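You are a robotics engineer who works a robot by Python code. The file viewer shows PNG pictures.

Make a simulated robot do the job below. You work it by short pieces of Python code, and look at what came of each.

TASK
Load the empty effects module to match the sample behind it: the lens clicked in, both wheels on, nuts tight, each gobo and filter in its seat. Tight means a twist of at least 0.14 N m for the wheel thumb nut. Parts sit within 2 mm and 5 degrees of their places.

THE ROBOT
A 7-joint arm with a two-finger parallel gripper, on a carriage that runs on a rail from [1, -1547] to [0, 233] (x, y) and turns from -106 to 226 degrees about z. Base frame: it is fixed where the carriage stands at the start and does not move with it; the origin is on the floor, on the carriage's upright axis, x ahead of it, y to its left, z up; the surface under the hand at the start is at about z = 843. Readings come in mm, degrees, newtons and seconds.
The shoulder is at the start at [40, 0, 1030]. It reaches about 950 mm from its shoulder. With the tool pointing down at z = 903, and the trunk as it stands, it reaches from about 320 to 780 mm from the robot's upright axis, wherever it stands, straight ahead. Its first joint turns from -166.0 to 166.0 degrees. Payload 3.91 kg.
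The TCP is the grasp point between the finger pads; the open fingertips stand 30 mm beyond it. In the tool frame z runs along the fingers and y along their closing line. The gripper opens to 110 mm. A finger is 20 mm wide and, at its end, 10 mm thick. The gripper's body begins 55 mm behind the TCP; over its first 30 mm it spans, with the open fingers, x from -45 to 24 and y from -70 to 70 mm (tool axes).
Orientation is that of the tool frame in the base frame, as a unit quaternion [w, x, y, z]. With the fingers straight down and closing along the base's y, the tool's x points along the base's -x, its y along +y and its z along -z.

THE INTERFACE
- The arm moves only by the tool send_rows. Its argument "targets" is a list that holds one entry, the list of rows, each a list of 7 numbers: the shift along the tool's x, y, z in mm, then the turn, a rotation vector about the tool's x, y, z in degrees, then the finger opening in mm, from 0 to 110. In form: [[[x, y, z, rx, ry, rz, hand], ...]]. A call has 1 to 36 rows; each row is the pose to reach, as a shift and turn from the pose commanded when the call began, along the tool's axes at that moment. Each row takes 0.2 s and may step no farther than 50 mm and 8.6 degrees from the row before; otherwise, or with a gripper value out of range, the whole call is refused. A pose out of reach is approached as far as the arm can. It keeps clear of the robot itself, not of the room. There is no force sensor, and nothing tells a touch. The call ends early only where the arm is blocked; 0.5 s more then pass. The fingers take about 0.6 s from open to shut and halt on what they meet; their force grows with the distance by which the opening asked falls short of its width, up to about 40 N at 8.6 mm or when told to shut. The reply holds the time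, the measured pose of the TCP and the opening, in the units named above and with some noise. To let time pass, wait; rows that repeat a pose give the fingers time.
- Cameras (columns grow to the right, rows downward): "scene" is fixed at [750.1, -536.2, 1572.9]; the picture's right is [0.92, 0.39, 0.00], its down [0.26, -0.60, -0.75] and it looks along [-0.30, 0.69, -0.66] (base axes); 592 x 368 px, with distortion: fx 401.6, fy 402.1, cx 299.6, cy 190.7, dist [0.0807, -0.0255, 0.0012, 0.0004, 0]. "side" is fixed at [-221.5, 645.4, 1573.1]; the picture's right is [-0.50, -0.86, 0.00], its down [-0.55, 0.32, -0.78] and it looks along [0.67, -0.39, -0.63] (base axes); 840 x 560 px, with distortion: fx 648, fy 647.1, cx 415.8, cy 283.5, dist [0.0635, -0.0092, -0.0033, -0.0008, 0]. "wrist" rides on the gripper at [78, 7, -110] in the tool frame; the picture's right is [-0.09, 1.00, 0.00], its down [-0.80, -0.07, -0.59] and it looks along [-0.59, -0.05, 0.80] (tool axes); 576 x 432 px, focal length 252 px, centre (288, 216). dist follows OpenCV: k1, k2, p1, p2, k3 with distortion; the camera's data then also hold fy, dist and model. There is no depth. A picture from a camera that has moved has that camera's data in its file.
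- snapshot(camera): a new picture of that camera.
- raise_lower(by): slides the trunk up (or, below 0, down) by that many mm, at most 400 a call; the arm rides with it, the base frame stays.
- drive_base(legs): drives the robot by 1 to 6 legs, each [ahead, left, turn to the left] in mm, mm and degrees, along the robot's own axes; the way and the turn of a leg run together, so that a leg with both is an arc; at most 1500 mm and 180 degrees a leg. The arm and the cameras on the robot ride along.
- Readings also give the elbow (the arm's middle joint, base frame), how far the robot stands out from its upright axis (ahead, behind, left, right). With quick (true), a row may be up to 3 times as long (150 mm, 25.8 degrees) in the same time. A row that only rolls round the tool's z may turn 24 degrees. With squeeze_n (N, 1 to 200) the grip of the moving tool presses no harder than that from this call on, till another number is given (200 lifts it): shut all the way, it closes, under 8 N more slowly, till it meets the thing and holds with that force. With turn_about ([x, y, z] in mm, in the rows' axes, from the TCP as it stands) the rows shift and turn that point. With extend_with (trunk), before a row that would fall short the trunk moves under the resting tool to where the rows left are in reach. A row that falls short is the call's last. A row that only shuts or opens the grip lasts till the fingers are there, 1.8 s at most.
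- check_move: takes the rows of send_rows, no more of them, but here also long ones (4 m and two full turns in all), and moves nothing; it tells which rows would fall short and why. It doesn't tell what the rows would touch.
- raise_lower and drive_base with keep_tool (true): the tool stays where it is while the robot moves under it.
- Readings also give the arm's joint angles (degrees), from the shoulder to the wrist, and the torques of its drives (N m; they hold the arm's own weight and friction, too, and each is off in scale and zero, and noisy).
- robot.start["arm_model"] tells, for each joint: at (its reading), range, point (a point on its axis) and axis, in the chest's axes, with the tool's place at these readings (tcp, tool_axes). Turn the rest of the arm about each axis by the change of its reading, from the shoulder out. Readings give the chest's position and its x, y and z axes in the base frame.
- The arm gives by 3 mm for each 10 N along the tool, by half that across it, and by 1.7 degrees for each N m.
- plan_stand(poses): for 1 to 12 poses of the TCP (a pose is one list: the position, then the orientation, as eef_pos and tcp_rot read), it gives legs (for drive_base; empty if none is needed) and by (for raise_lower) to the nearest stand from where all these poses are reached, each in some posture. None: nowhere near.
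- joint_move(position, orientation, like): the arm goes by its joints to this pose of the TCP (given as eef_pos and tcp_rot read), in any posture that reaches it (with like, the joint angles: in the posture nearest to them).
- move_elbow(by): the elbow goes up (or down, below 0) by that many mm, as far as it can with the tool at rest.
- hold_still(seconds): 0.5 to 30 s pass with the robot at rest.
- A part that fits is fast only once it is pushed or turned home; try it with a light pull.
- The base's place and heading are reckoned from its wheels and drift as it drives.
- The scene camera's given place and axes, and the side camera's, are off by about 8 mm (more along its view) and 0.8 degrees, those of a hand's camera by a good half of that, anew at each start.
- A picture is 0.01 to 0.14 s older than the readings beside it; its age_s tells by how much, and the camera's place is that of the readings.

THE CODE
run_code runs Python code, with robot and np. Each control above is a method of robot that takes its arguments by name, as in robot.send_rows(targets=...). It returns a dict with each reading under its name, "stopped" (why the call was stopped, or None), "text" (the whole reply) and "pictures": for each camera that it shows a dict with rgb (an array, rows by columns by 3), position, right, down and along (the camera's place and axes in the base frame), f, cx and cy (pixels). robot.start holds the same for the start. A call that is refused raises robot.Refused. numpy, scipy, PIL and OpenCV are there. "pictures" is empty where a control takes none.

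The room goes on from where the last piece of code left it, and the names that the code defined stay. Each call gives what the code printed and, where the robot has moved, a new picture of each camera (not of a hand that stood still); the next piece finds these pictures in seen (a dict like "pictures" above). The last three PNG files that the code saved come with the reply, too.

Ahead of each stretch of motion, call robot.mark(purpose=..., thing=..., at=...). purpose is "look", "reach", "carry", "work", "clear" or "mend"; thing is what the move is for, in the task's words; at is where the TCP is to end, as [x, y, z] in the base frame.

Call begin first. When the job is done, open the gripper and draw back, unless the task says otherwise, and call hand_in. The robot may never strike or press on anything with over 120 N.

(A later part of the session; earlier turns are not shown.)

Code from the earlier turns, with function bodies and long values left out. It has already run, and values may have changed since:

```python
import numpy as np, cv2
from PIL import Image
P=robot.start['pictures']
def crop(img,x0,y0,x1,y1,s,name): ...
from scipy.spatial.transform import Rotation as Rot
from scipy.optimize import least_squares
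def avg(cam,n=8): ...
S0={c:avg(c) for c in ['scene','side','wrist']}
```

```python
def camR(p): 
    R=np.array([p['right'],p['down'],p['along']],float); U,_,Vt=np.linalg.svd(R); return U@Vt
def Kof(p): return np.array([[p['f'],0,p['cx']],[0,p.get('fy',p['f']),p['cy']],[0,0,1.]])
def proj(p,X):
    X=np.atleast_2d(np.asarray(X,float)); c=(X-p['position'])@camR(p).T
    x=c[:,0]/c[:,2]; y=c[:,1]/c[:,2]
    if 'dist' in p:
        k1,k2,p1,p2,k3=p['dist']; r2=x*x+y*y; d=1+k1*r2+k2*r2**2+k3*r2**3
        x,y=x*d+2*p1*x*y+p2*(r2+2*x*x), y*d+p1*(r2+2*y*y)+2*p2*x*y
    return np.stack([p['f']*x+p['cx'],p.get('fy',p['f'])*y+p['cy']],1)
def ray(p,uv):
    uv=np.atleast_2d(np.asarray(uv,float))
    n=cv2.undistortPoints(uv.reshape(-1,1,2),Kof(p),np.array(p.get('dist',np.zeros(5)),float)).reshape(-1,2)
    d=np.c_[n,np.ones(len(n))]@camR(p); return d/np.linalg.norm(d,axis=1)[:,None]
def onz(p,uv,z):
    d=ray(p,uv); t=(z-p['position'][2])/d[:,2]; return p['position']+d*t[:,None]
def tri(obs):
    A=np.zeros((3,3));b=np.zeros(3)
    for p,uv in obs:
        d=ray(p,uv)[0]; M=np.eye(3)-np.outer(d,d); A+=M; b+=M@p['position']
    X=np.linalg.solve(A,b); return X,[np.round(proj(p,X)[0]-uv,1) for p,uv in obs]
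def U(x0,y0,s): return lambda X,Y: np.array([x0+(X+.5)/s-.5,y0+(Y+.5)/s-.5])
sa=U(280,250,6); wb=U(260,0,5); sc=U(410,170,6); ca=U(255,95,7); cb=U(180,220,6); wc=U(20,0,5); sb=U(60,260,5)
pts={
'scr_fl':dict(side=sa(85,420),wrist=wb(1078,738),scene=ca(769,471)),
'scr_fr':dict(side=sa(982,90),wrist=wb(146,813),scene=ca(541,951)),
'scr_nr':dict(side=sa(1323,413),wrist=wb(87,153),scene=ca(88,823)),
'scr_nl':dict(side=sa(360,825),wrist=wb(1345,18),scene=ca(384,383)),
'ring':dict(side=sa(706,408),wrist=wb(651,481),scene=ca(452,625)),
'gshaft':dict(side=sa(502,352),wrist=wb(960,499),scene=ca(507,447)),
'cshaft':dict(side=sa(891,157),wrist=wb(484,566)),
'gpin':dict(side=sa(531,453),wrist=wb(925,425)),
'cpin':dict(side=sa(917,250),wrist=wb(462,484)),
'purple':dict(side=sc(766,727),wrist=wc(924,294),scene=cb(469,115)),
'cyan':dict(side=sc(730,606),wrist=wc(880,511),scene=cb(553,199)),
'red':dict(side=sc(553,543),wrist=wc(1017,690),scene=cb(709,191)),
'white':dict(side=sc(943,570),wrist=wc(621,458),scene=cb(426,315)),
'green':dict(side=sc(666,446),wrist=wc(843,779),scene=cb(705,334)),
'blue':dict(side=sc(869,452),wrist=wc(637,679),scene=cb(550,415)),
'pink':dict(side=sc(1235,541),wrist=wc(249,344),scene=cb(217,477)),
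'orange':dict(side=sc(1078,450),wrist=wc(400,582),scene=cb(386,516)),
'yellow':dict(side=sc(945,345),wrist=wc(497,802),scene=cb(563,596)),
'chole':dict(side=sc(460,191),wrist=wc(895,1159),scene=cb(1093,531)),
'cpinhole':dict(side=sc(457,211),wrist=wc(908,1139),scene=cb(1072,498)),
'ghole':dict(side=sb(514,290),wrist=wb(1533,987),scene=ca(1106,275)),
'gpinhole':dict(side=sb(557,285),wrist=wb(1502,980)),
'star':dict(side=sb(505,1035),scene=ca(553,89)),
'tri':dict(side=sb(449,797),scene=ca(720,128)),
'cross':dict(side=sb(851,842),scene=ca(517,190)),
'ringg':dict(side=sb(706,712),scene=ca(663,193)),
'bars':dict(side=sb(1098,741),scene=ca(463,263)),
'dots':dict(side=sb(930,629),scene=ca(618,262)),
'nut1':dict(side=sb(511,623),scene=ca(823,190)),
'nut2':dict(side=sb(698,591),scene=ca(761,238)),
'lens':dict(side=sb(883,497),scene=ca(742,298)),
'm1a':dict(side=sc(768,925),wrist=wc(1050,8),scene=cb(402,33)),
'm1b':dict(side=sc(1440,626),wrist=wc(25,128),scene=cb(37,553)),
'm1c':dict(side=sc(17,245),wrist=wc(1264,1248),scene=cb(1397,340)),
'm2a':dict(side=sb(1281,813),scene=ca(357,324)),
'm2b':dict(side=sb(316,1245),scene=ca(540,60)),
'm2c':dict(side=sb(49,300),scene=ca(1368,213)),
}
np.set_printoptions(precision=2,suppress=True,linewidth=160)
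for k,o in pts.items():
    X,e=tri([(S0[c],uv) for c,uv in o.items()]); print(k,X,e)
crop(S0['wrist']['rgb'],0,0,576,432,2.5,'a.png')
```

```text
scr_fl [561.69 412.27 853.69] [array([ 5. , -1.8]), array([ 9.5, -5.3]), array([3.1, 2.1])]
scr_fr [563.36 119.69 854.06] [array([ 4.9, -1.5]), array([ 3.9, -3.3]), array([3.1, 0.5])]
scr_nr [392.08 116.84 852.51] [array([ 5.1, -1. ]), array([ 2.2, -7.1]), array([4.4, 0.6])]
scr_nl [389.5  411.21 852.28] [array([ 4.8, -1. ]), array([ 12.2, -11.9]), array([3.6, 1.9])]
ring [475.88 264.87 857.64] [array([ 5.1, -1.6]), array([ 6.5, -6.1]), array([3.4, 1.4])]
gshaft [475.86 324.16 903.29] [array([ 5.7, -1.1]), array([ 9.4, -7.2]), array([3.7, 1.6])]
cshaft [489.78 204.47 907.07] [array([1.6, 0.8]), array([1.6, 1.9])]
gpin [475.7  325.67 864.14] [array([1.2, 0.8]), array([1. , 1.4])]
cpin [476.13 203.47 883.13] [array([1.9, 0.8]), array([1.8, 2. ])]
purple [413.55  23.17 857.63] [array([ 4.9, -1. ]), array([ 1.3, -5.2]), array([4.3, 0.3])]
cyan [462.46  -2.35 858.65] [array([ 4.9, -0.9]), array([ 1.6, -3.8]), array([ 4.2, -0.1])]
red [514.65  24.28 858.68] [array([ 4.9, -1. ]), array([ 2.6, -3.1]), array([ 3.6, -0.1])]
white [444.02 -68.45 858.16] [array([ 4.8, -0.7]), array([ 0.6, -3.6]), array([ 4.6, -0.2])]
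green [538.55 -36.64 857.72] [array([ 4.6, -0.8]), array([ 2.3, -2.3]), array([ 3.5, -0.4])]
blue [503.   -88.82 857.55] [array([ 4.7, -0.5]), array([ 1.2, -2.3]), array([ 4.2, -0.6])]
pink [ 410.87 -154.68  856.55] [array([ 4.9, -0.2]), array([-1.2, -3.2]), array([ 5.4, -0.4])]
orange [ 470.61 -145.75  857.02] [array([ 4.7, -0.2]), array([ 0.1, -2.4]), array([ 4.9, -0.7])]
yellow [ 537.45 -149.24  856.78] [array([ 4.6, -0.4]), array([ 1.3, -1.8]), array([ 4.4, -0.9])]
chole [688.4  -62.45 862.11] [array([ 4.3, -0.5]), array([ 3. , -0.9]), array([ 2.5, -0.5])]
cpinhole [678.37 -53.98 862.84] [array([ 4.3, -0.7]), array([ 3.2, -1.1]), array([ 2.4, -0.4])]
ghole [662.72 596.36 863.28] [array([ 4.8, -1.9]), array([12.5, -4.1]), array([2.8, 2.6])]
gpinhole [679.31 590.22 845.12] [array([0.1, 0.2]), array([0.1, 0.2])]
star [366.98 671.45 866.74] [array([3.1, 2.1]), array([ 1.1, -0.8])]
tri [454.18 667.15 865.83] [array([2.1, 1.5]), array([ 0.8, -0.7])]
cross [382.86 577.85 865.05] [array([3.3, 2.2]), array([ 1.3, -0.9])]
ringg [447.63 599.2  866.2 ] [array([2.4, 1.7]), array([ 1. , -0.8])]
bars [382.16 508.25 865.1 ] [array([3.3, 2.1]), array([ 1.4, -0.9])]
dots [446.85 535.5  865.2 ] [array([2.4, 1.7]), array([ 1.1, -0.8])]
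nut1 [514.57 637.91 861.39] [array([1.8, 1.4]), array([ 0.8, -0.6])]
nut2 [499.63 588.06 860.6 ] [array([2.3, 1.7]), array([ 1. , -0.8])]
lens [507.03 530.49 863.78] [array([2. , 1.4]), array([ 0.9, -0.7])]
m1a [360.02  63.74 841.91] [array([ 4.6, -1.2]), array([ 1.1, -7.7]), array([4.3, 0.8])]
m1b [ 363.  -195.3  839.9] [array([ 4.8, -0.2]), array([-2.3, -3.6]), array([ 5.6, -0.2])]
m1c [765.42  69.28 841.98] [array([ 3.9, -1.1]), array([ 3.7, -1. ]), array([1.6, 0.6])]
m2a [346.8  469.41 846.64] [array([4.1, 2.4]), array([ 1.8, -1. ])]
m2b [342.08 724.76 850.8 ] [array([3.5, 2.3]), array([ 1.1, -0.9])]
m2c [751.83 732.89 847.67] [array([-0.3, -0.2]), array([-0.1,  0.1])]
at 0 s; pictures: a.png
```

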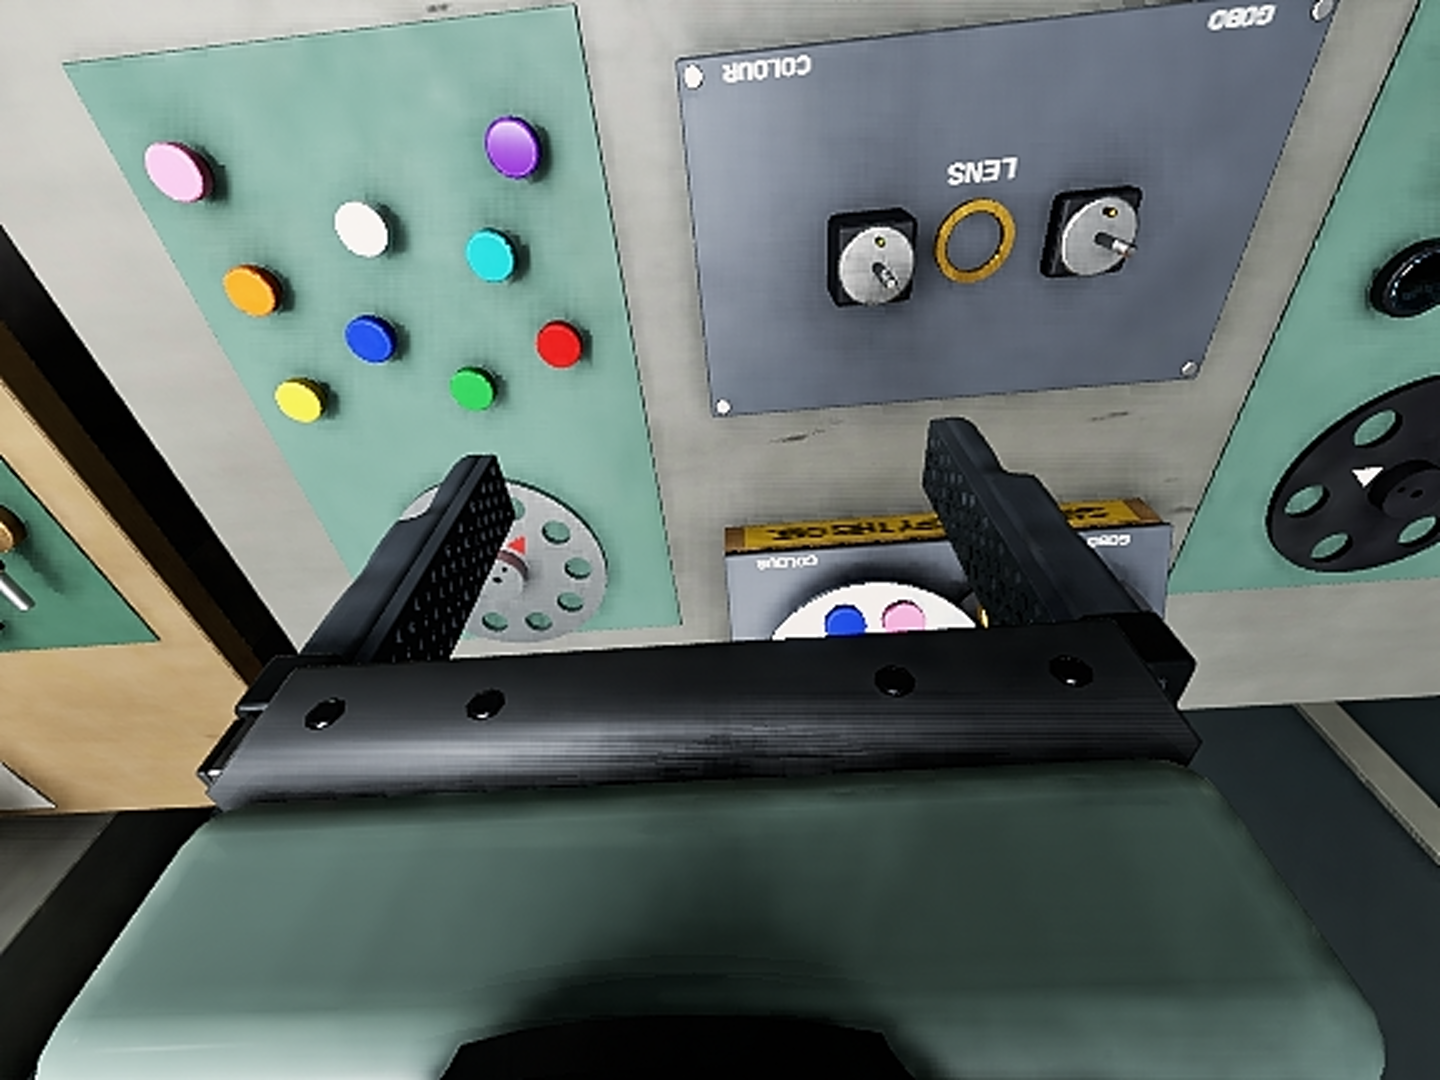

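```python
def gam(im,g=0.5): return (255*(im/255.)**g).astype(np.uint8)
def cropg(img,x0,y0,x1,y1,s,name=None,step=10):
    c=cv2.resize(img[y0:y1,x0:x1],None,fx=s,fy=s,interpolation=cv2.INTER_CUBIC).copy()
    for x in range((x0//step+1)*step,x1,step):
        X=int(round((x-x0+.5)*s-.5)); cv2.line(c,(X,0),(X,8),(255,255,0),1); cv2.putText(c,str(x),(X-12,20),0,.4,(255,255,0),1)
    for y in range((y0//step+1)*step,y1,step):
        Y=int(round((y-y0+.5)*s-.5)); cv2.line(c,(0,Y),(8,Y),(255,255,0),1); cv2.putText(c,str(y),(10,Y+4),0,.4,(255,255,0),1)
    if name: Image.fromarray(c).save(name)
    return c
W=gam(S0['wrist']['rgb'])
cropg(W,110,170,220,280,10,'a.png'); cropg(W,355,155,465,265,10,'b.png')
def qR(q): return Rot.from_quat([q[1],q[2],q[3],q[0]]).as_matrix()
R0=qR(robot.start['tcp_rot']); t0=np.array(robot.start['eef_pos'])
p=S0['wrist']
print(R0.T@(p['position']-t0), camR(p)@R0)
F=np.array([[10,-55,30],[-10,-55,30],[10,55,30],[-10,55,30]])
print(proj(p,F@R0.T+t0))
```

```text
[  77.      7.12 -109.29] [[-0.09  1.    0.  ]
 [-0.8  -0.07 -0.6 ]
 [-0.59 -0.05  0.8 ]]
[[197.28 175.5 ]
 [206.37 202.54]
 [378.63 161.02]
 [374.69 190.1 ]]
at 0 s; pictures: a.png, b.png
```

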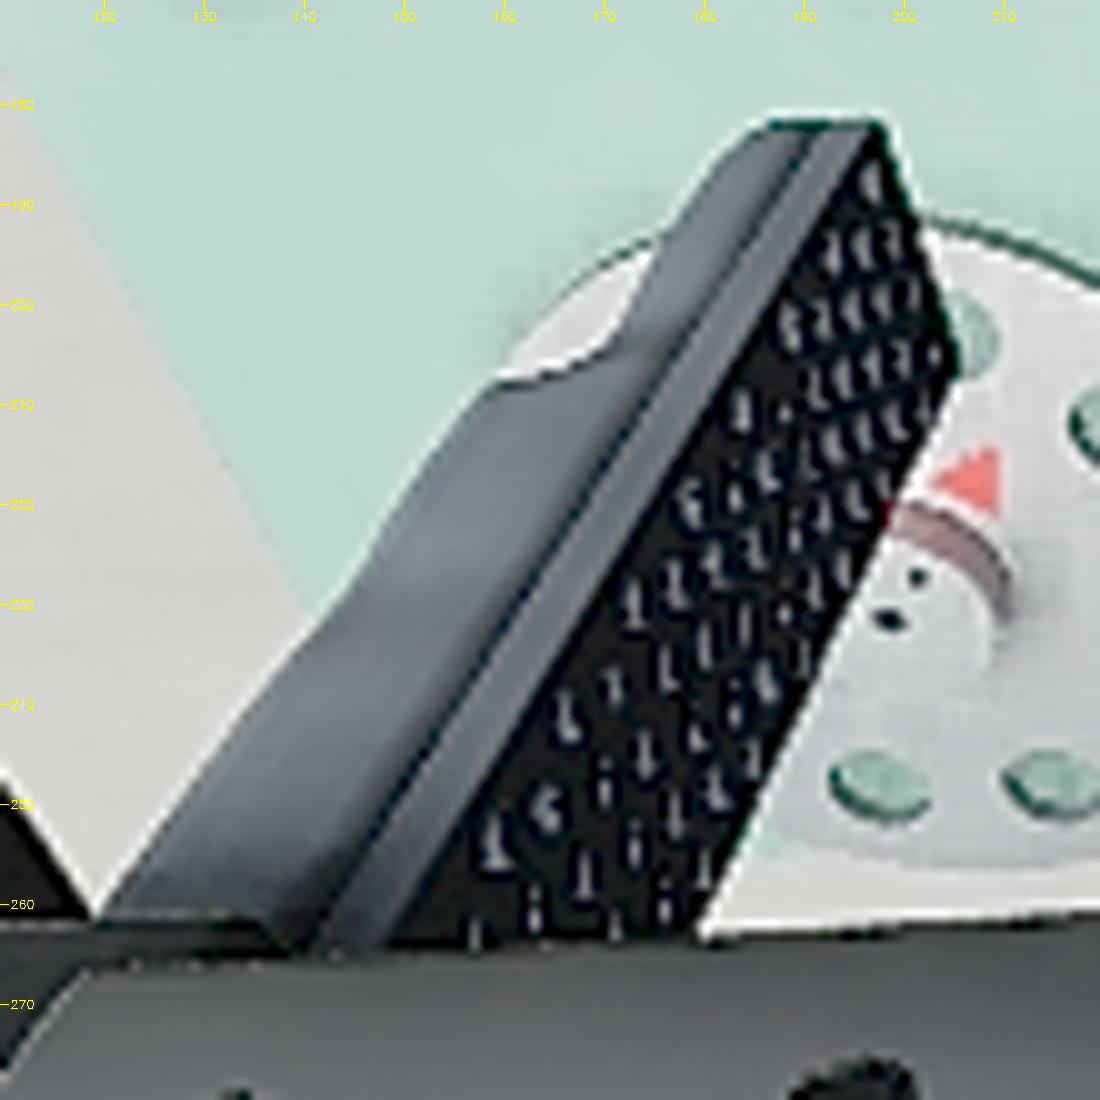

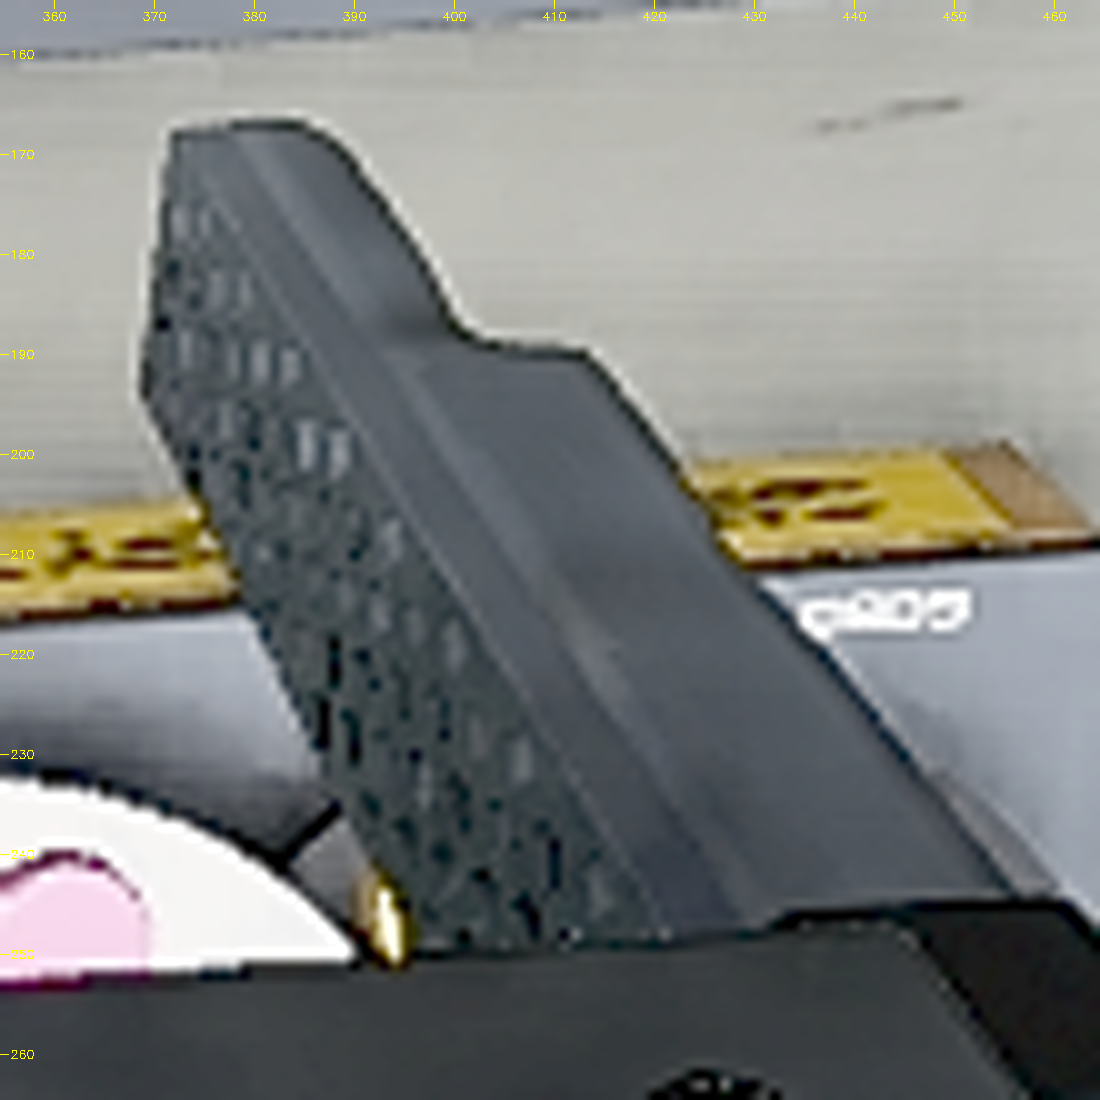

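```python
def corr(p,v):
    q=dict(p); R=Rot.from_rotvec(np.radians(v[3:6])).as_matrix()@camR(p)
    q['right'],q['down'],q['along']=R; q['position']=p['position']+camR(p).T@v[:3]
    if len(v)>6: q['f']=p['f']*(1+v[6])
    return q
names=list(pts)
X0=np.array([tri([(S0[c],uv) for c,uv in pts[k].items()])[0] for k in names])
Fobs=np.array([[197.9,181.6],[205.7,207.0],[371.8,167.5],[368.6,194.0]])
def res(x):
    C={'scene':corr(S0['scene'],x[:6]),'side':corr(S0['side'],x[6:12]),'wrist':corr(S0['wrist'],x[12:19])}
    X=x[21:].reshape(-1,3); r=[]
    for i,k in enumerate(names):
        for c,uv in pts[k].items(): r+=list((proj(C[c],X[i])[0]-uv)/0.4)
    r+=list(x[:3]/7)+list(x[3:6]/.6)+list(x[6:9]/7)+list(x[9:12]/.6)+list(x[12:15]/4)+list(x[15:18]/.4)+[x[18]/.01]
    Fq=np.array([[x[19],-55,30+x[20]],[-x[19],-55,30+x[20]],[x[19],55,30+x[20]],[-x[19],55,30+x[20]]])
    r+=list(((proj(C['wrist'],Fq@R0.T+t0)-Fobs)/0.7).ravel())+[(x[19]-9.5)/1,x[20]/1.]
    for grp in [['m1a','m1b','m1c','m2a','m2b','m2c'],['scr_fl','scr_fr','scr_nr','scr_nl'],['purple','cyan','red','white','green','blue','pink','orange','yellow'],['star','tri','cross','ringg','bars','dots']]:
        z=np.array([X[names.index(k),2] for k in grp]); r+=list((z-z.mean())/.3)
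    return np.array(r)
x=np.r_[np.zeros(19),9.5,0,X0.ravel()]
s=least_squares(res,x,loss='soft_l1'); x=s.x; BA0=x.copy()
print(x[:6],x[6:12],x[12:19],x[19:21],x[18],np.sqrt(np.mean(s.fun**2)))
E0={k:x[21:].reshape(-1,3)[i] for i,k in enumerate(names)}
for k in names: print(k,E0[k])
q=[0,0,1,0]
print(robot.plan_stand(poses=[[*E0[k][:2],878,*q] for k in ['ghole','chole','star','tri','pink','yellow','ring','lens','bars']]))
```

```text
[ 2.72  7.11  7.01  0.11 -0.49 -0.91] [-1.07  3.95 -1.89 -0.24 -0.52 -0.56] [ 1.96 -2.45 -5.79 -0.01 -0.02  0.   -0.  ] [ 9.64 -0.09] -0.0006569583146835692 0.37085570084316244
scr_fl [567.76 410.49 847.65]
scr_fr [567.19 115.37 847.6 ]
scr_nr [393.07 115.49 847.59]
scr_nl [393.47 410.84 847.67]
ring [479.42 263.29 851.73]
gshaft [479.9  323.05 898.22]
cshaft [480.41 203.55 915.5 ]
gpin [467.18 323.3  873.15]
cpin [467.11 202.59 891.3 ]
purple [413.85  20.26 852.62]
cyan [463.38  -6.58 852.73]
red [516.62  19.44 852.68]
white [443.93 -72.89 852.78]
green [539.98 -42.41 852.63]
blue [503.34 -94.29 852.69]
pink [ 409.32 -158.28  852.68]
orange [ 469.86 -150.68  852.72]
yellow [ 537.47 -155.47  852.69]
chole [691.29 -70.48 857.5 ]
cpinhole [681.33 -61.88 858.1 ]
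ghole [670.9  594.17 857.69]
gpinhole [666.88 581.77 857.48]
star [384.28 669.05 854.06]
tri [471.67 662.7  854.04]
cross [398.55 573.62 854.04]
ringg [464.82 593.82 854.13]
bars [396.95 502.88 854.11]
dots [462.51 529.05 854.11]
nut1 [532.39 631.89 849.93]
nut2 [516.65 581.69 849.82]
lens [522.67 522.83 853.52]
m1a [360.31  62.04 836.57]
m1b [ 360.51 -197.83  836.57]
m1c [770.33  61.8  836.59]
m2a [360.27 464.72 836.57]
m2b [360.63 724.19 836.61]
m2c [771.37 723.66 836.57]
{'stopped': None, 'text': 'legs: None\nby: None', 'legs': None, 'by': None, 'pictures': {}}
at 0 s; pictures: scene, wrist, side
```

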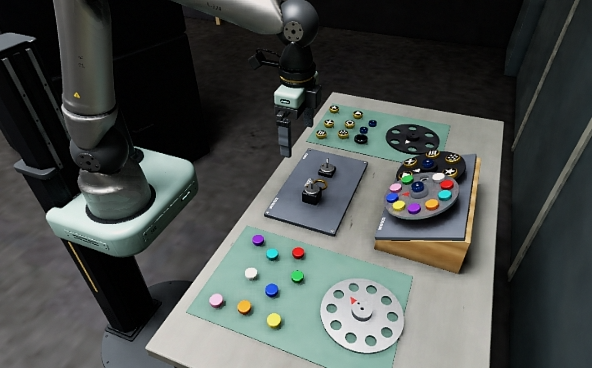

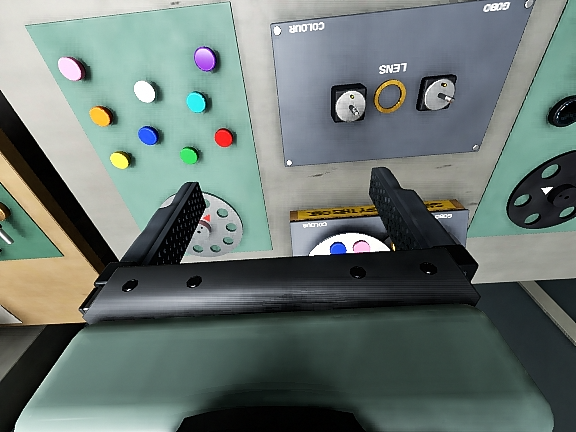

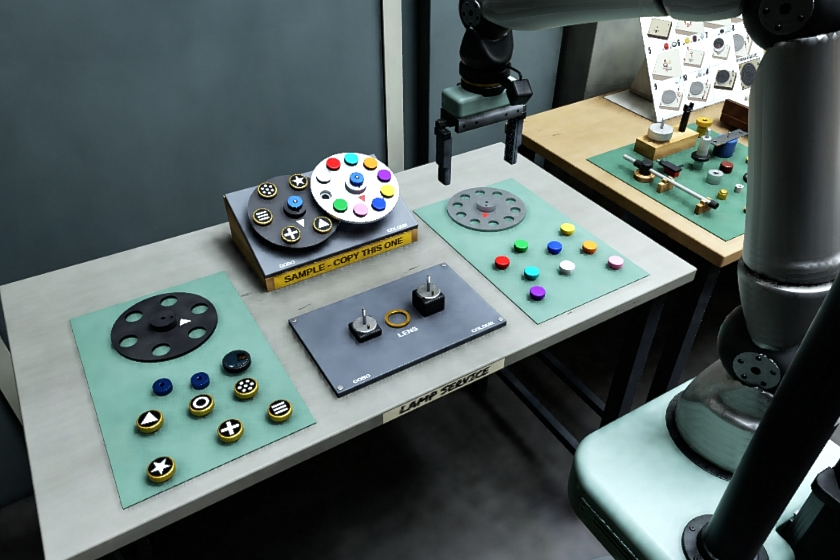

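```python
def qyaw(psi,tilt=None):
    R=Rot.from_euler('z',psi,degrees=True)*Rot.from_matrix(np.diag([-1.,1,-1])); a=R.as_quat(); return [float(a[3]),float(a[0]),float(a[1]),float(a[2])]
def ps(ks,z=872,psi=0):
    r=robot.plan_stand(poses=[[float(E0[k][0]),float(E0[k][1]),z,*qyaw(psi)] for k in ks]); print(ks,z,psi,r['legs'],r['by'])
for ks in [['ghole'],['chole'],['star'],['tri'],['pink'],['yellow'],['ring'],['lens'],['ghole','ring','star','tri','nut1'],['chole','ring','pink','yellow'],['ghole','chole'],['ghole','pink','yellow']]:
    ps(ks)
ps(['ghole'],950); ps(['chole'],980)
```

```text
['ghole'] 872 0 None None
['chole'] 872 0 [] 0.0
['star'] 872 0 [[-0.1, 225.5, 0.0]] 0.0
['tri'] 872 0 [[-0.1, 237.0, 0.0]] 0.0
['pink'] 872 0 [] 0.0
['yellow'] 872 0 [] 0.0
['ring'] 872 0 [] 0.0
['lens'] 872 0 [[-0.1, 225.5, 0.0]] 0.0
['ghole', 'ring', 'star', 'tri', 'nut1'] 872 0 None None
['chole', 'ring', 'pink', 'yellow'] 872 0 [] 0.0
['ghole', 'chole'] 872 0 None None
['ghole', 'pink', 'yellow'] 872 0 None None
['ghole'] 950 0 None None
['chole'] 980 0 [] 100.0
at 0 s; pictures: scene, wrist, side
```

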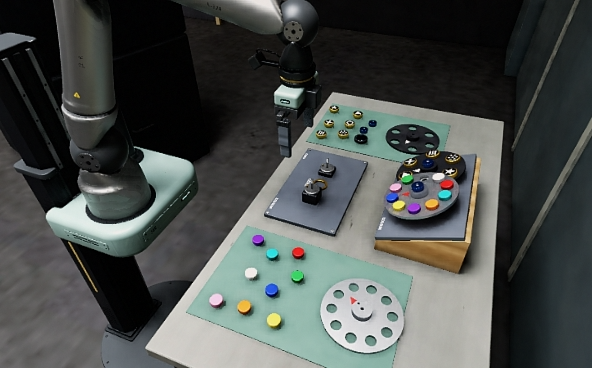

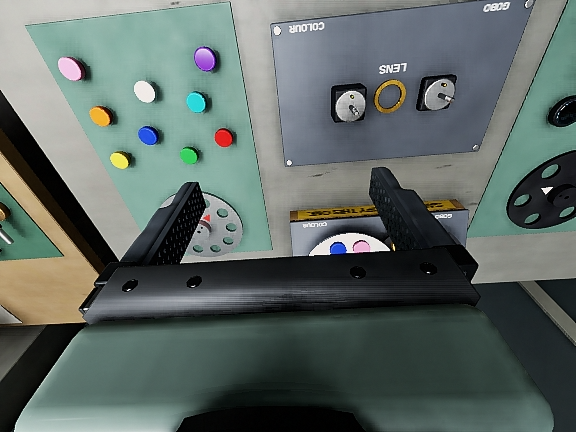

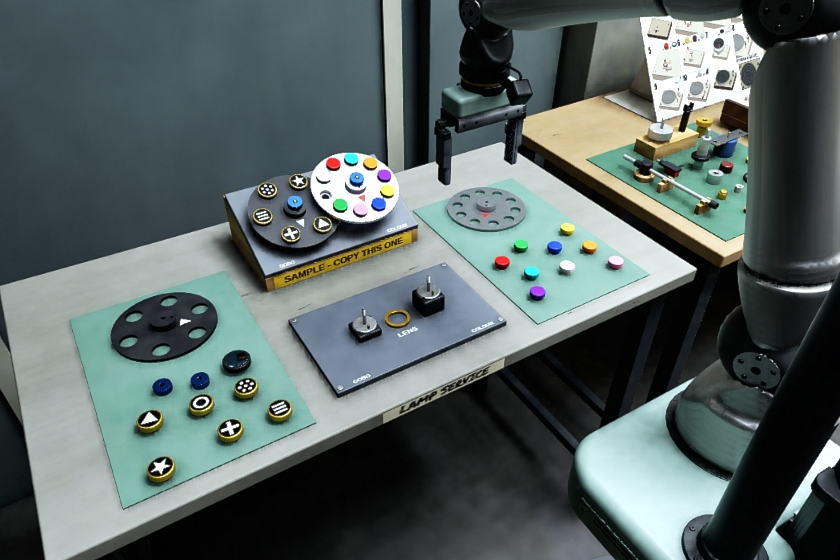

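```python
AM=robot.start['arm_model']
def fk(q):
    T=np.eye(4)
    for a,p,ax,qi in zip(AM['at'],AM['point'],AM['axis'],q):
        ax=np.array(ax)/np.linalg.norm(ax); R=Rot.from_rotvec(ax*np.radians(qi-a)).as_matrix(); M=np.eye(4); M[:3,:3]=R; M[:3,3]=np.array(p)-R@np.array(p); T=T@M
    return T[:3,:3]@np.array(AM['tcp'])+T[:3,3], T[:3,:3]@np.array(AM['tool_axes']).T
for q4 in [2,5,10,15,20,25,30,40]:
    q=list(AM['at']); q[3]=q4; t,R=fk(q); w=t-205*R[:,2]; print(q4,np.linalg.norm(w-[40,0,0]))
def Ryaw(psi): return Rot.from_euler('z',psi,degrees=True).as_matrix()@np.diag([-1.,1,-1])
def ik(t,psi,chest,q0=None):
    q0=np.array(q0 if q0 is not None else AM['at'])
    def f(q):
        a,R=fk(q); return np.r_[a+chest-t,Rot.from_matrix(R@Ryaw(psi).T).as_rotvec()*500,(q[2])*.05]
    rg=np.array(AM['range']); s=least_squares(f,q0,bounds=(rg[:,0],rg[:,1])); return s.x,np.abs(s.fun[:6]).max()
ch=np.array([0,233,1030.7])
for k,z in [('ghole',877),('ghole',930),('chole',877),('chole',930),('star',875),('pink',875),('ring',880)]:
    print(k,*ik(np.r_[E0[k][:2],z],0,ch))
```

```text
2 741.1367002529769
5 742.5249051914959
10 743.7082159769523
15 743.4768489473045
20 741.8312454701055
25 738.7745448167292
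30 734.312578329804
40 721.2095636528512
ghole [-29.8   69.05   0.    34.76  -0.    76.2   29.8 ] 2.2737367544323206e-13
ghole [-29.8   67.28   0.    29.91  -0.    82.82  29.8 ] 1.1368683772161603e-13
chole [ 24.98  66.2   -0.    40.54  -0.    73.27 -24.98] 1.1368683772161603e-13
chole [ 24.98  63.85  -0.    36.77  -0.    79.39 -24.98] 3.410605131648481e-13
star [-51.71  39.16   0.    94.56  -0.    46.29  51.72] 1.7752872007074005e-13
pink [ 46.65  37.09  -0.    98.55  -0.    44.36 -46.64] 2.2737367544323206e-13
ring [ -3.95  25.95  -0.   118.47  -0.    35.58   3.95] 1.5347723092418164e-12
at 0 s; pictures: none, as the robot has not moved
```

```python
LOG=[]
def show(r):
    print({k:r[k] for k in ['stopped','time_s','eef_pos','tcp_rot','opening','joint angles','joint torques'] if k in r})
robot.mark(purpose='reach',thing='lens',at=[523,523,872])
r=robot.drive_base(legs=[[0,232,0]]); LOG.append(r); print(r['text'])
```

```text
time_s: 1.9
eef_pos: [477.4, 341.0, 1119.6]
tcp_rot: [0.0, -0.001, 1.0, 0.001]
opening: 110.0
joint angles: [-16.9, 9.3, -1.8, 98.6, 0.3, 72.1, 15.0]
joint torques: [0.29, -15.04, -0.6, -8.59, 0.18, -0.06, 0.06]
elbow: [136.9, 251.8, 1397.5]
trunk travel left (down, up): [-475.0, 115.0]
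robot x, y, heading: [-0.3, 221.3, -0.0]
stands out: [525.0, 209.0, 258.0, 1979.0]
chest position: [0.6, 222.9, 1031.1]
chest axes: [[1.0, 0.0014, 0.0], [-0.0014, 1.0, -0.0001], [0.0, 0.0001, 1.0]]
at 2 s; pictures: scene, wrist, side
```

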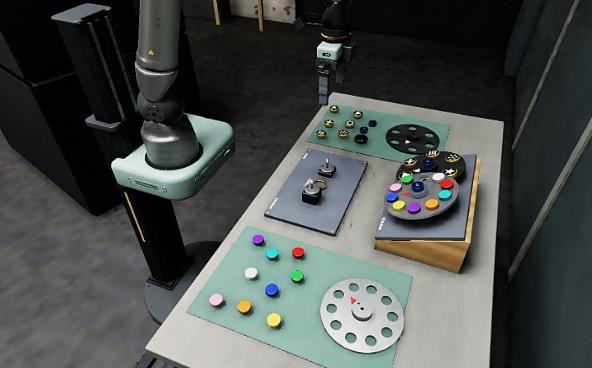

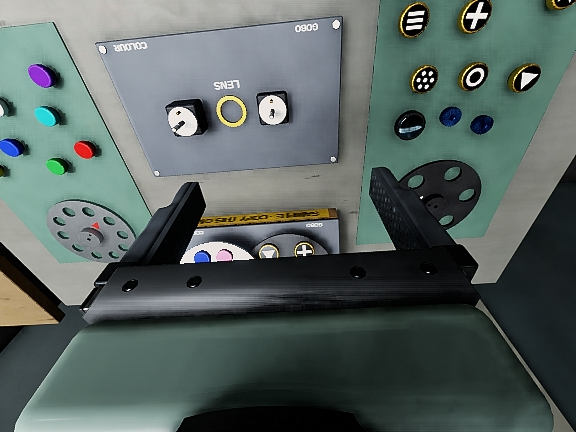

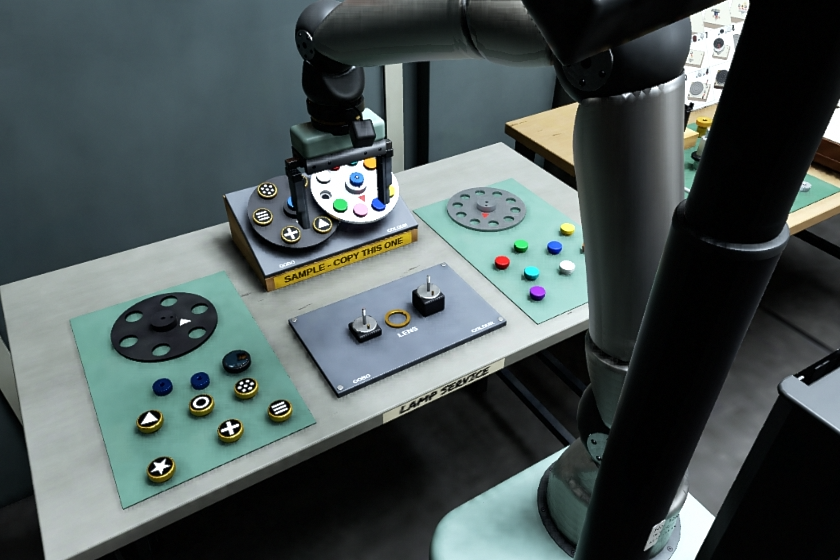

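```python
def avgw(n=6,cam='wrist'):
    ims=[]
    for i in range(n):
        r=robot.snapshot(camera=cam); ims.append(r['pictures'][cam]['rgb'].astype(np.float32))
    p=dict(r['pictures'][cam]); p['img']=np.mean(ims,0); p['rgb']=np.clip(p['img']+.5,0,255).astype(np.uint8); return p
V={}
V['w0']=S0['wrist']; V['w0']['r']=robot.start
V['w1']=avgw(); V['w1']['r']=LOG[-1]
p=V['w1']; r=LOG[-1]
print({k:v for k,v in p.items() if k not in('rgb','img','r')})
R1=qR(r['tcp_rot']); print(R1.T@(p['position']-np.array(r['eef_pos'])))
print({k:v for k,v in seen['wrist'].items() if k!='rgb'})
cropg(p['rgb'],80,0,360,200,5,'a.png'); cropg(gam(p['rgb'],.7),370,0,576,240,6,'b.png'); cropg(p['rgb'],0,20,170,280,5,'c.png')
```

```text
{'position': array([ 398.7,  349. , 1228.7]), 'right': array([0.09, 1.  , 0.  ]), 'down': array([ 0.8 , -0.07,  0.59]), 'along': array([ 0.59, -0.05, -0.8 ]), 'f': 251.6, 'cx': 288.0, 'cy': 216.0, 'age_s': 0.026}
[  78.68    8.38 -109.08]
{'position': array([ 398.7,  349. , 1228.7]), 'right': array([0.09, 1.  , 0.  ]), 'down': array([ 0.8 , -0.07,  0.59]), 'along': array([ 0.59, -0.05, -0.8 ]), 'f': 251.6, 'cx': 288.0, 'cy': 216.0, 'age_s': 0.026}
at 2 s; pictures: a.png, b.png, c.png
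```

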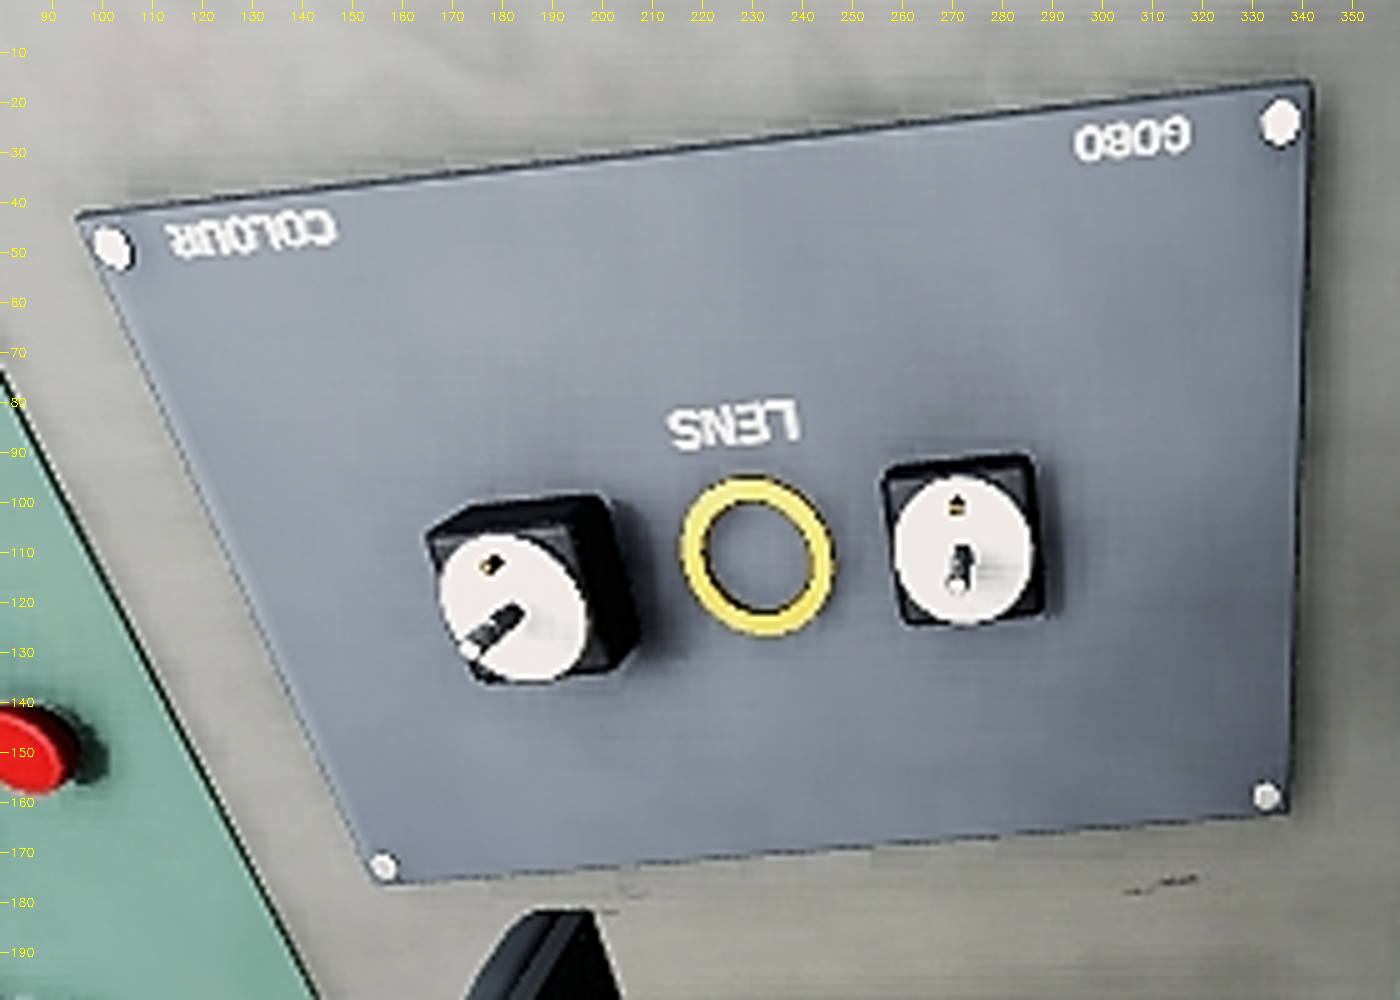

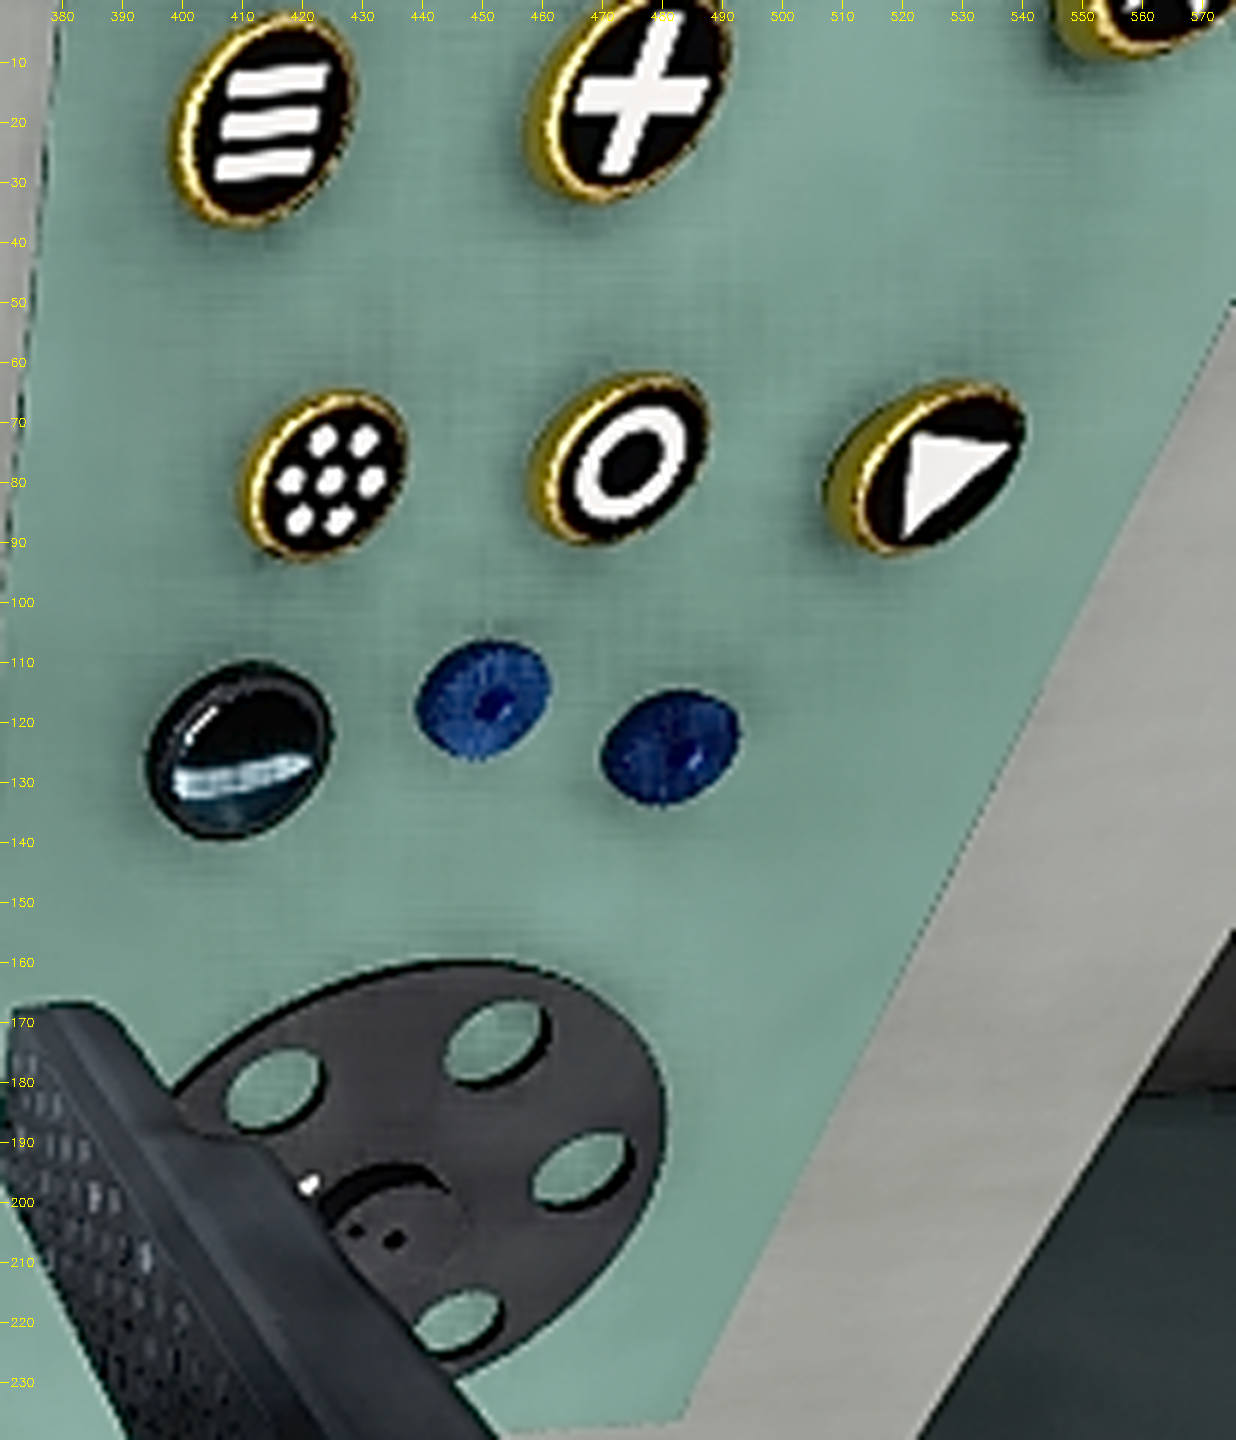

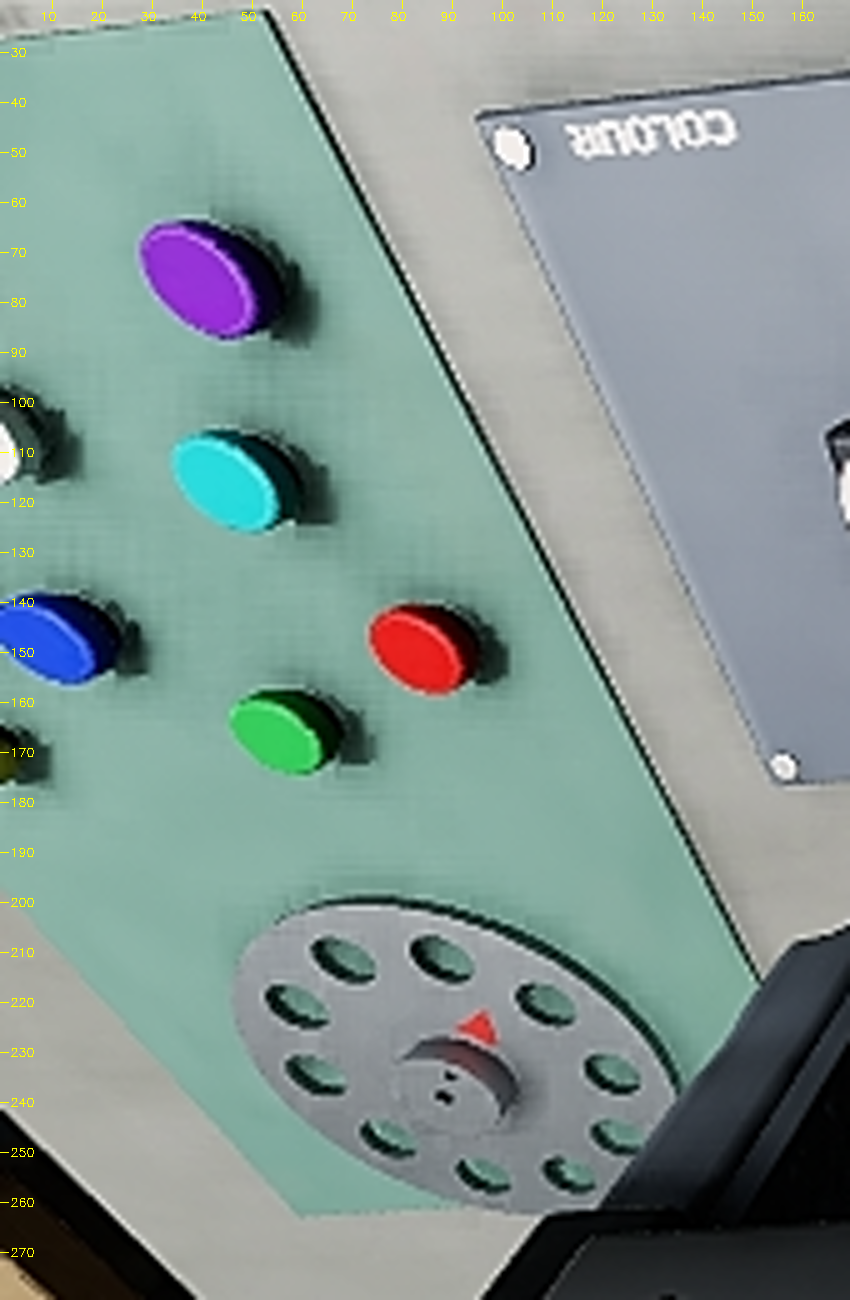

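```python
V['scene']=S0['scene']; V['side']=S0['side']
OBS={k:{('w0' if c=='wrist' else c):uv for c,uv in o.items()} for k,o in pts.items()}
def add(view,u,d):
    for k,xy in d.items(): OBS.setdefault(k,{})[view]=u(*xy)
add('w1',U(80,0,5),dict(scr_nr=(112,248),scr_nl=(1280,122),scr_fl=(1266,796),scr_fr=(384,866),ring=(758,556),gshaft=(957,585),cshaft=(470,650),gpin=(957,508),cpin=(487,567)))
add('w1',U(370,0,6),dict(bars=(270,122),cross=(641,95),dots=(331,480),ringg=(630,463),tri=(942,474),nut2=(496,706),nut1=(686,756),ghole=(394,1239),gpinhole=(356,1231),m2c=(680,1420),lens=(248,753)))
add('w1',U(0,20,5),dict(purple=(196,281),cyan=(227,481),red=(417,651),green=(278,736),chole=(445,1097),cpinhole=(451,1076),m1a=(264,9)))
GR=[['m1a','m1b','m1c','m2a','m2b','m2c'],['scr_fl','scr_fr','scr_nr','scr_nl'],['purple','cyan','red','white','green','blue','pink','orange','yellow'],['star','tri','cross','ringg','bars','dots']]
MOUNT_R=camR(S0['wrist'])@R0   # rows: cam axes in tool frame (nominal)
MOUNT_t=np.array([78,7.4,-109.6])
def toolpose(p):
    R=camR(p).T@MOUNT_R; return p['position']-R@MOUNT_t,R
def pert(p,v):
    q=dict(p); t,_=toolpose(p); dR=Rot.from_rotvec(np.radians(v[3:6])).as_matrix()
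    q['right'],q['down'],q['along']=camR(p)@dR.T; q['position']=t+dR@(p['position']-t)+v[:3]; return q
def toolcam(he):
    p=dict(position=MOUNT_t.copy(),right=MOUNT_R[0],down=MOUNT_R[1],along=MOUNT_R[2],f=251.6,cx=288.,cy=216.); return corr(p,he)
E=dict(E0); CAL=dict(scene=BA0[:6],side=BA0[6:12],he=BA0[12:19])
def BA(sp=.5,sr=.08):
    global E,CV
    names=[k for k in OBS if len(OBS[k])>=2]; wv=[v for v in V if v[0]=='w' and any(v in OBS[k] for k in names)]
    for k in names:
        if k not in E: E[k]=tri([(V[c],uv) for c,uv in OBS[k].items()])[0]
    n0=21+6*len(wv)
    def cams(x):
        C={'scene':corr(V['scene'],x[:6]),'side':corr(V['side'],x[6:12])}
        for i,v in enumerate(wv): C[v]=corr(pert(V[v],x[21+6*i:27+6*i]),x[12:19])
        return C
    idx={c:[i for i,k in enumerate(names) if c in OBS[k]] for c in ['scene','side']+wv}
    uv={c:np.array([OBS[names[i]][c] for i in idx[c]]) for c in idx}
    def res(x):
        C=cams(x); X=x[n0:].reshape(-1,3); r=[]
        for c in idx: r+=list(((proj(C[c],X[idx[c]])-uv[c])/0.3).ravel())
        r+=list(x[:3]/7)+list(x[3:6]/.6)+list(x[6:9]/7)+list(x[9:12]/.6)+list(x[12:15]/4)+list(x[15:18]/.4)+[x[18]/.003]
        for i,v in enumerate(wv):
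            r+=list(x[21+6*i:27+6*i]/(np.array([1,3,.7,.1,.1,.2]) if v=='w0' else np.array([sp,sp,sp,sr,sr,sr])))
        Fq=np.array([[x[19],-55,30+x[20]],[-x[19],-55,30+x[20]],[x[19],55,30+x[20]],[-x[19],55,30+x[20]]])
        r+=list(((proj(toolcam(x[12:19]),Fq)-Fobs)/0.7).ravel())+[(x[19]-9.5)/1,x[20]/.7]
        for grp in GR:
            z=np.array([X[names.index(k),2] for k in grp]); r+=list((z-z.mean())/.3)
        return np.array(r)
    x=np.r_[CAL['scene'],CAL['side'],CAL['he'],9.5,0,np.zeros(6*len(wv)),np.array([E[k] for k in names]).ravel()]
    s=least_squares(res,x,loss='soft_l1',x_scale='jac'); x=s.x
    CAL.update(scene=x[:6],side=x[6:12],he=x[12:19]); CV=cams(x)
    E.update({k:x[n0:].reshape(-1,3)[i] for i,k in enumerate(names)})
    print('he',x[12:19],x[19:21],'rms',np.sqrt(np.mean(s.fun**2)))
    for i,v in enumerate(wv): print(v,x[21+6*i:27+6*i])
    for k in names:
        for c in OBS[k]:
            e=proj(CV[c],E[k])[0]-OBS[k][c]
            if np.abs(e).max()>.9: print('res',k,c,e)
BA()
for k in E: print(k,E[k])
# sample
s1=U(210,130,6); s2=U(360,130,8)
SP={'s_red':(s1(740,199),s2(696,433)),'s_cyan':(s1(848,171),s2(679,516)),'s_orange':(s1(963,196),s2(577,591)),'s_purple':(s1(1046,270),s2(434,620)),'s_yellow':(s1(1064,362),s2(311,598)),'s_blue':(s1(1013,440),s2(257,535)),'s_pink':(s1(905,475),s2(285,456)),'s_green':(s1(781,445),s2(379,392)),
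's_star':(s1(530,305),s2(718,328)),'s_dots':(s1(343,357),s2(742,213)),'s_bars':(s1(316,516),s2(580,180)),'s_cross':(s1(486,622),s2(402,250)),'s_gn':(s1(512,427),s2(543,250)),'s_cn':(s1(882,282),s2(459,435)),
's_c1':(s1(335,872),None),'s_c2':(s1(1247,570),s2(122,855)),'s_c3':(s1(985,145),s2(832,862)),'s_c4':(s1(88,386),s2(925,193))}
SX={}
for k,(a,b) in SP.items():
    if b is not None: SX[k],e=tri([(CV['side'],a),(CV['scene'],b)]); print(k,SX[k],e)
```

```text
he [ 2.01 -2.18 -5.15  0.1   0.05 -0.    0.  ] [ 9.65 -0.02] rms 0.5176273578692364
w0 [-0.09 -0.81  0.87  0.04  0.06  0.07]
w1 [ 0.02  0.02 -0.28 -0.05 -0.05  0.  ]
scr_fl [568.84 409.17 848.12]
scr_fr [568.4  114.17 848.09]
scr_nr [394.26 114.15 848.11]
scr_nl [394.46 409.25 848.18]
ring [480.67 262.08 852.12]
gshaft [481.24 321.92 898.57]
cshaft [481.24 202.01 917.28]
gpin [468.41 322.13 873.53]
cpin [468.24 201.37 891.87]
purple [415.12  18.86 853.12]
cyan [464.51  -7.57 853.13]
red [517.81  18.33 853.09]
white [445.23 -74.03 853.26]
green [541.35 -43.5  853.  ]
blue [504.66 -95.39 853.12]
pink [ 410.67 -159.44  853.11]
orange [ 471.21 -151.79  853.16]
yellow [ 538.81 -156.53  853.11]
chole [692.68 -71.42 857.87]
cpinhole [682.61 -62.77 858.31]
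ghole [671.97 593.05 857.68]
gpinhole [668.06 580.83 857.44]
star [385.64 667.9  854.14]
tri [473.72 661.76 854.09]
cross [400.38 572.29 854.04]
ringg [466.03 592.62 854.25]
bars [398.52 501.22 854.13]
dots [463.74 527.78 854.23]
nut1 [533.77 631.04 850.49]
nut2 [517.66 580.74 850.54]
lens [523.16 521.69 854.18]
m1a [361.5   60.91 836.99]
m1b [ 361.9  -198.99  837.  ]
m1c [771.58  60.91 836.99]
m2a [361.46 463.29 836.97]
m2b [361.68 723.11 837.03]
m2c [772.46 723.35 837.03]
s_red [791.6  220.23 983.05] [array([-0., -0.]), array([-0.,  0.])]
s_cyan [791.6  183.02 982.85] [array([-0.1, -0.1]), array([-0.1,  0.1])]
s_orange [771.57 152.8  974.75] [array([-0., -0.]), array([-0.,  0.])]
s_purple [738.33 141.94 961.54] [array([-0.2, -0.1]), array([-0.2,  0.1])]
s_yellow [705.46 153.68 948.3 ] [array([0., 0.]), array([ 0., -0.])]
s_blue [685.08 183.06 940.41] [array([0., 0.]), array([ 0., -0.])]
s_pink [684.88 220.37 940.37] [array([-0.1, -0.1]), array([-0.1,  0.1])]
s_green [705.68 250.28 948.86] [array([0.2, 0.1]), array([ 0.1, -0.1])]
s_star [792.31 292.59 966.71] [array([-0.2, -0.2]), array([-0.1,  0.1])]
s_dots [791.91 353.07 966.98] [array([-0.2, -0.2]), array([-0.2,  0.2])]
s_bars [743.68 382.88 947.03] [array([-0.2, -0.2]), array([-0.1,  0.1])]
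s_cross [696.24 352.41 926.96] [array([-0.3, -0.2]), array([-0.2,  0.1])]
s_gn [739.11 321.66 960.47] [array([-0.1, -0.1]), array([-0.1,  0.1])]
s_cn [731.69 201.73 977.85] [array([-0.1, -0.1]), array([-0.1,  0.1])]
s_c2 [671.82 108.22 875.  ] [array([-0.2, -0.1]), array([-0.2,  0.1])]
s_c3 [846.   106.77 946.76] [array([-0.1, -0.1]), array([-0.1,  0.1])]
s_c4 [845.65 416.31 947.2 ] [array([0.3, 0.3]), array([ 0.2, -0.2])]
at 2 s; pictures: none, as the robot has not moved
```

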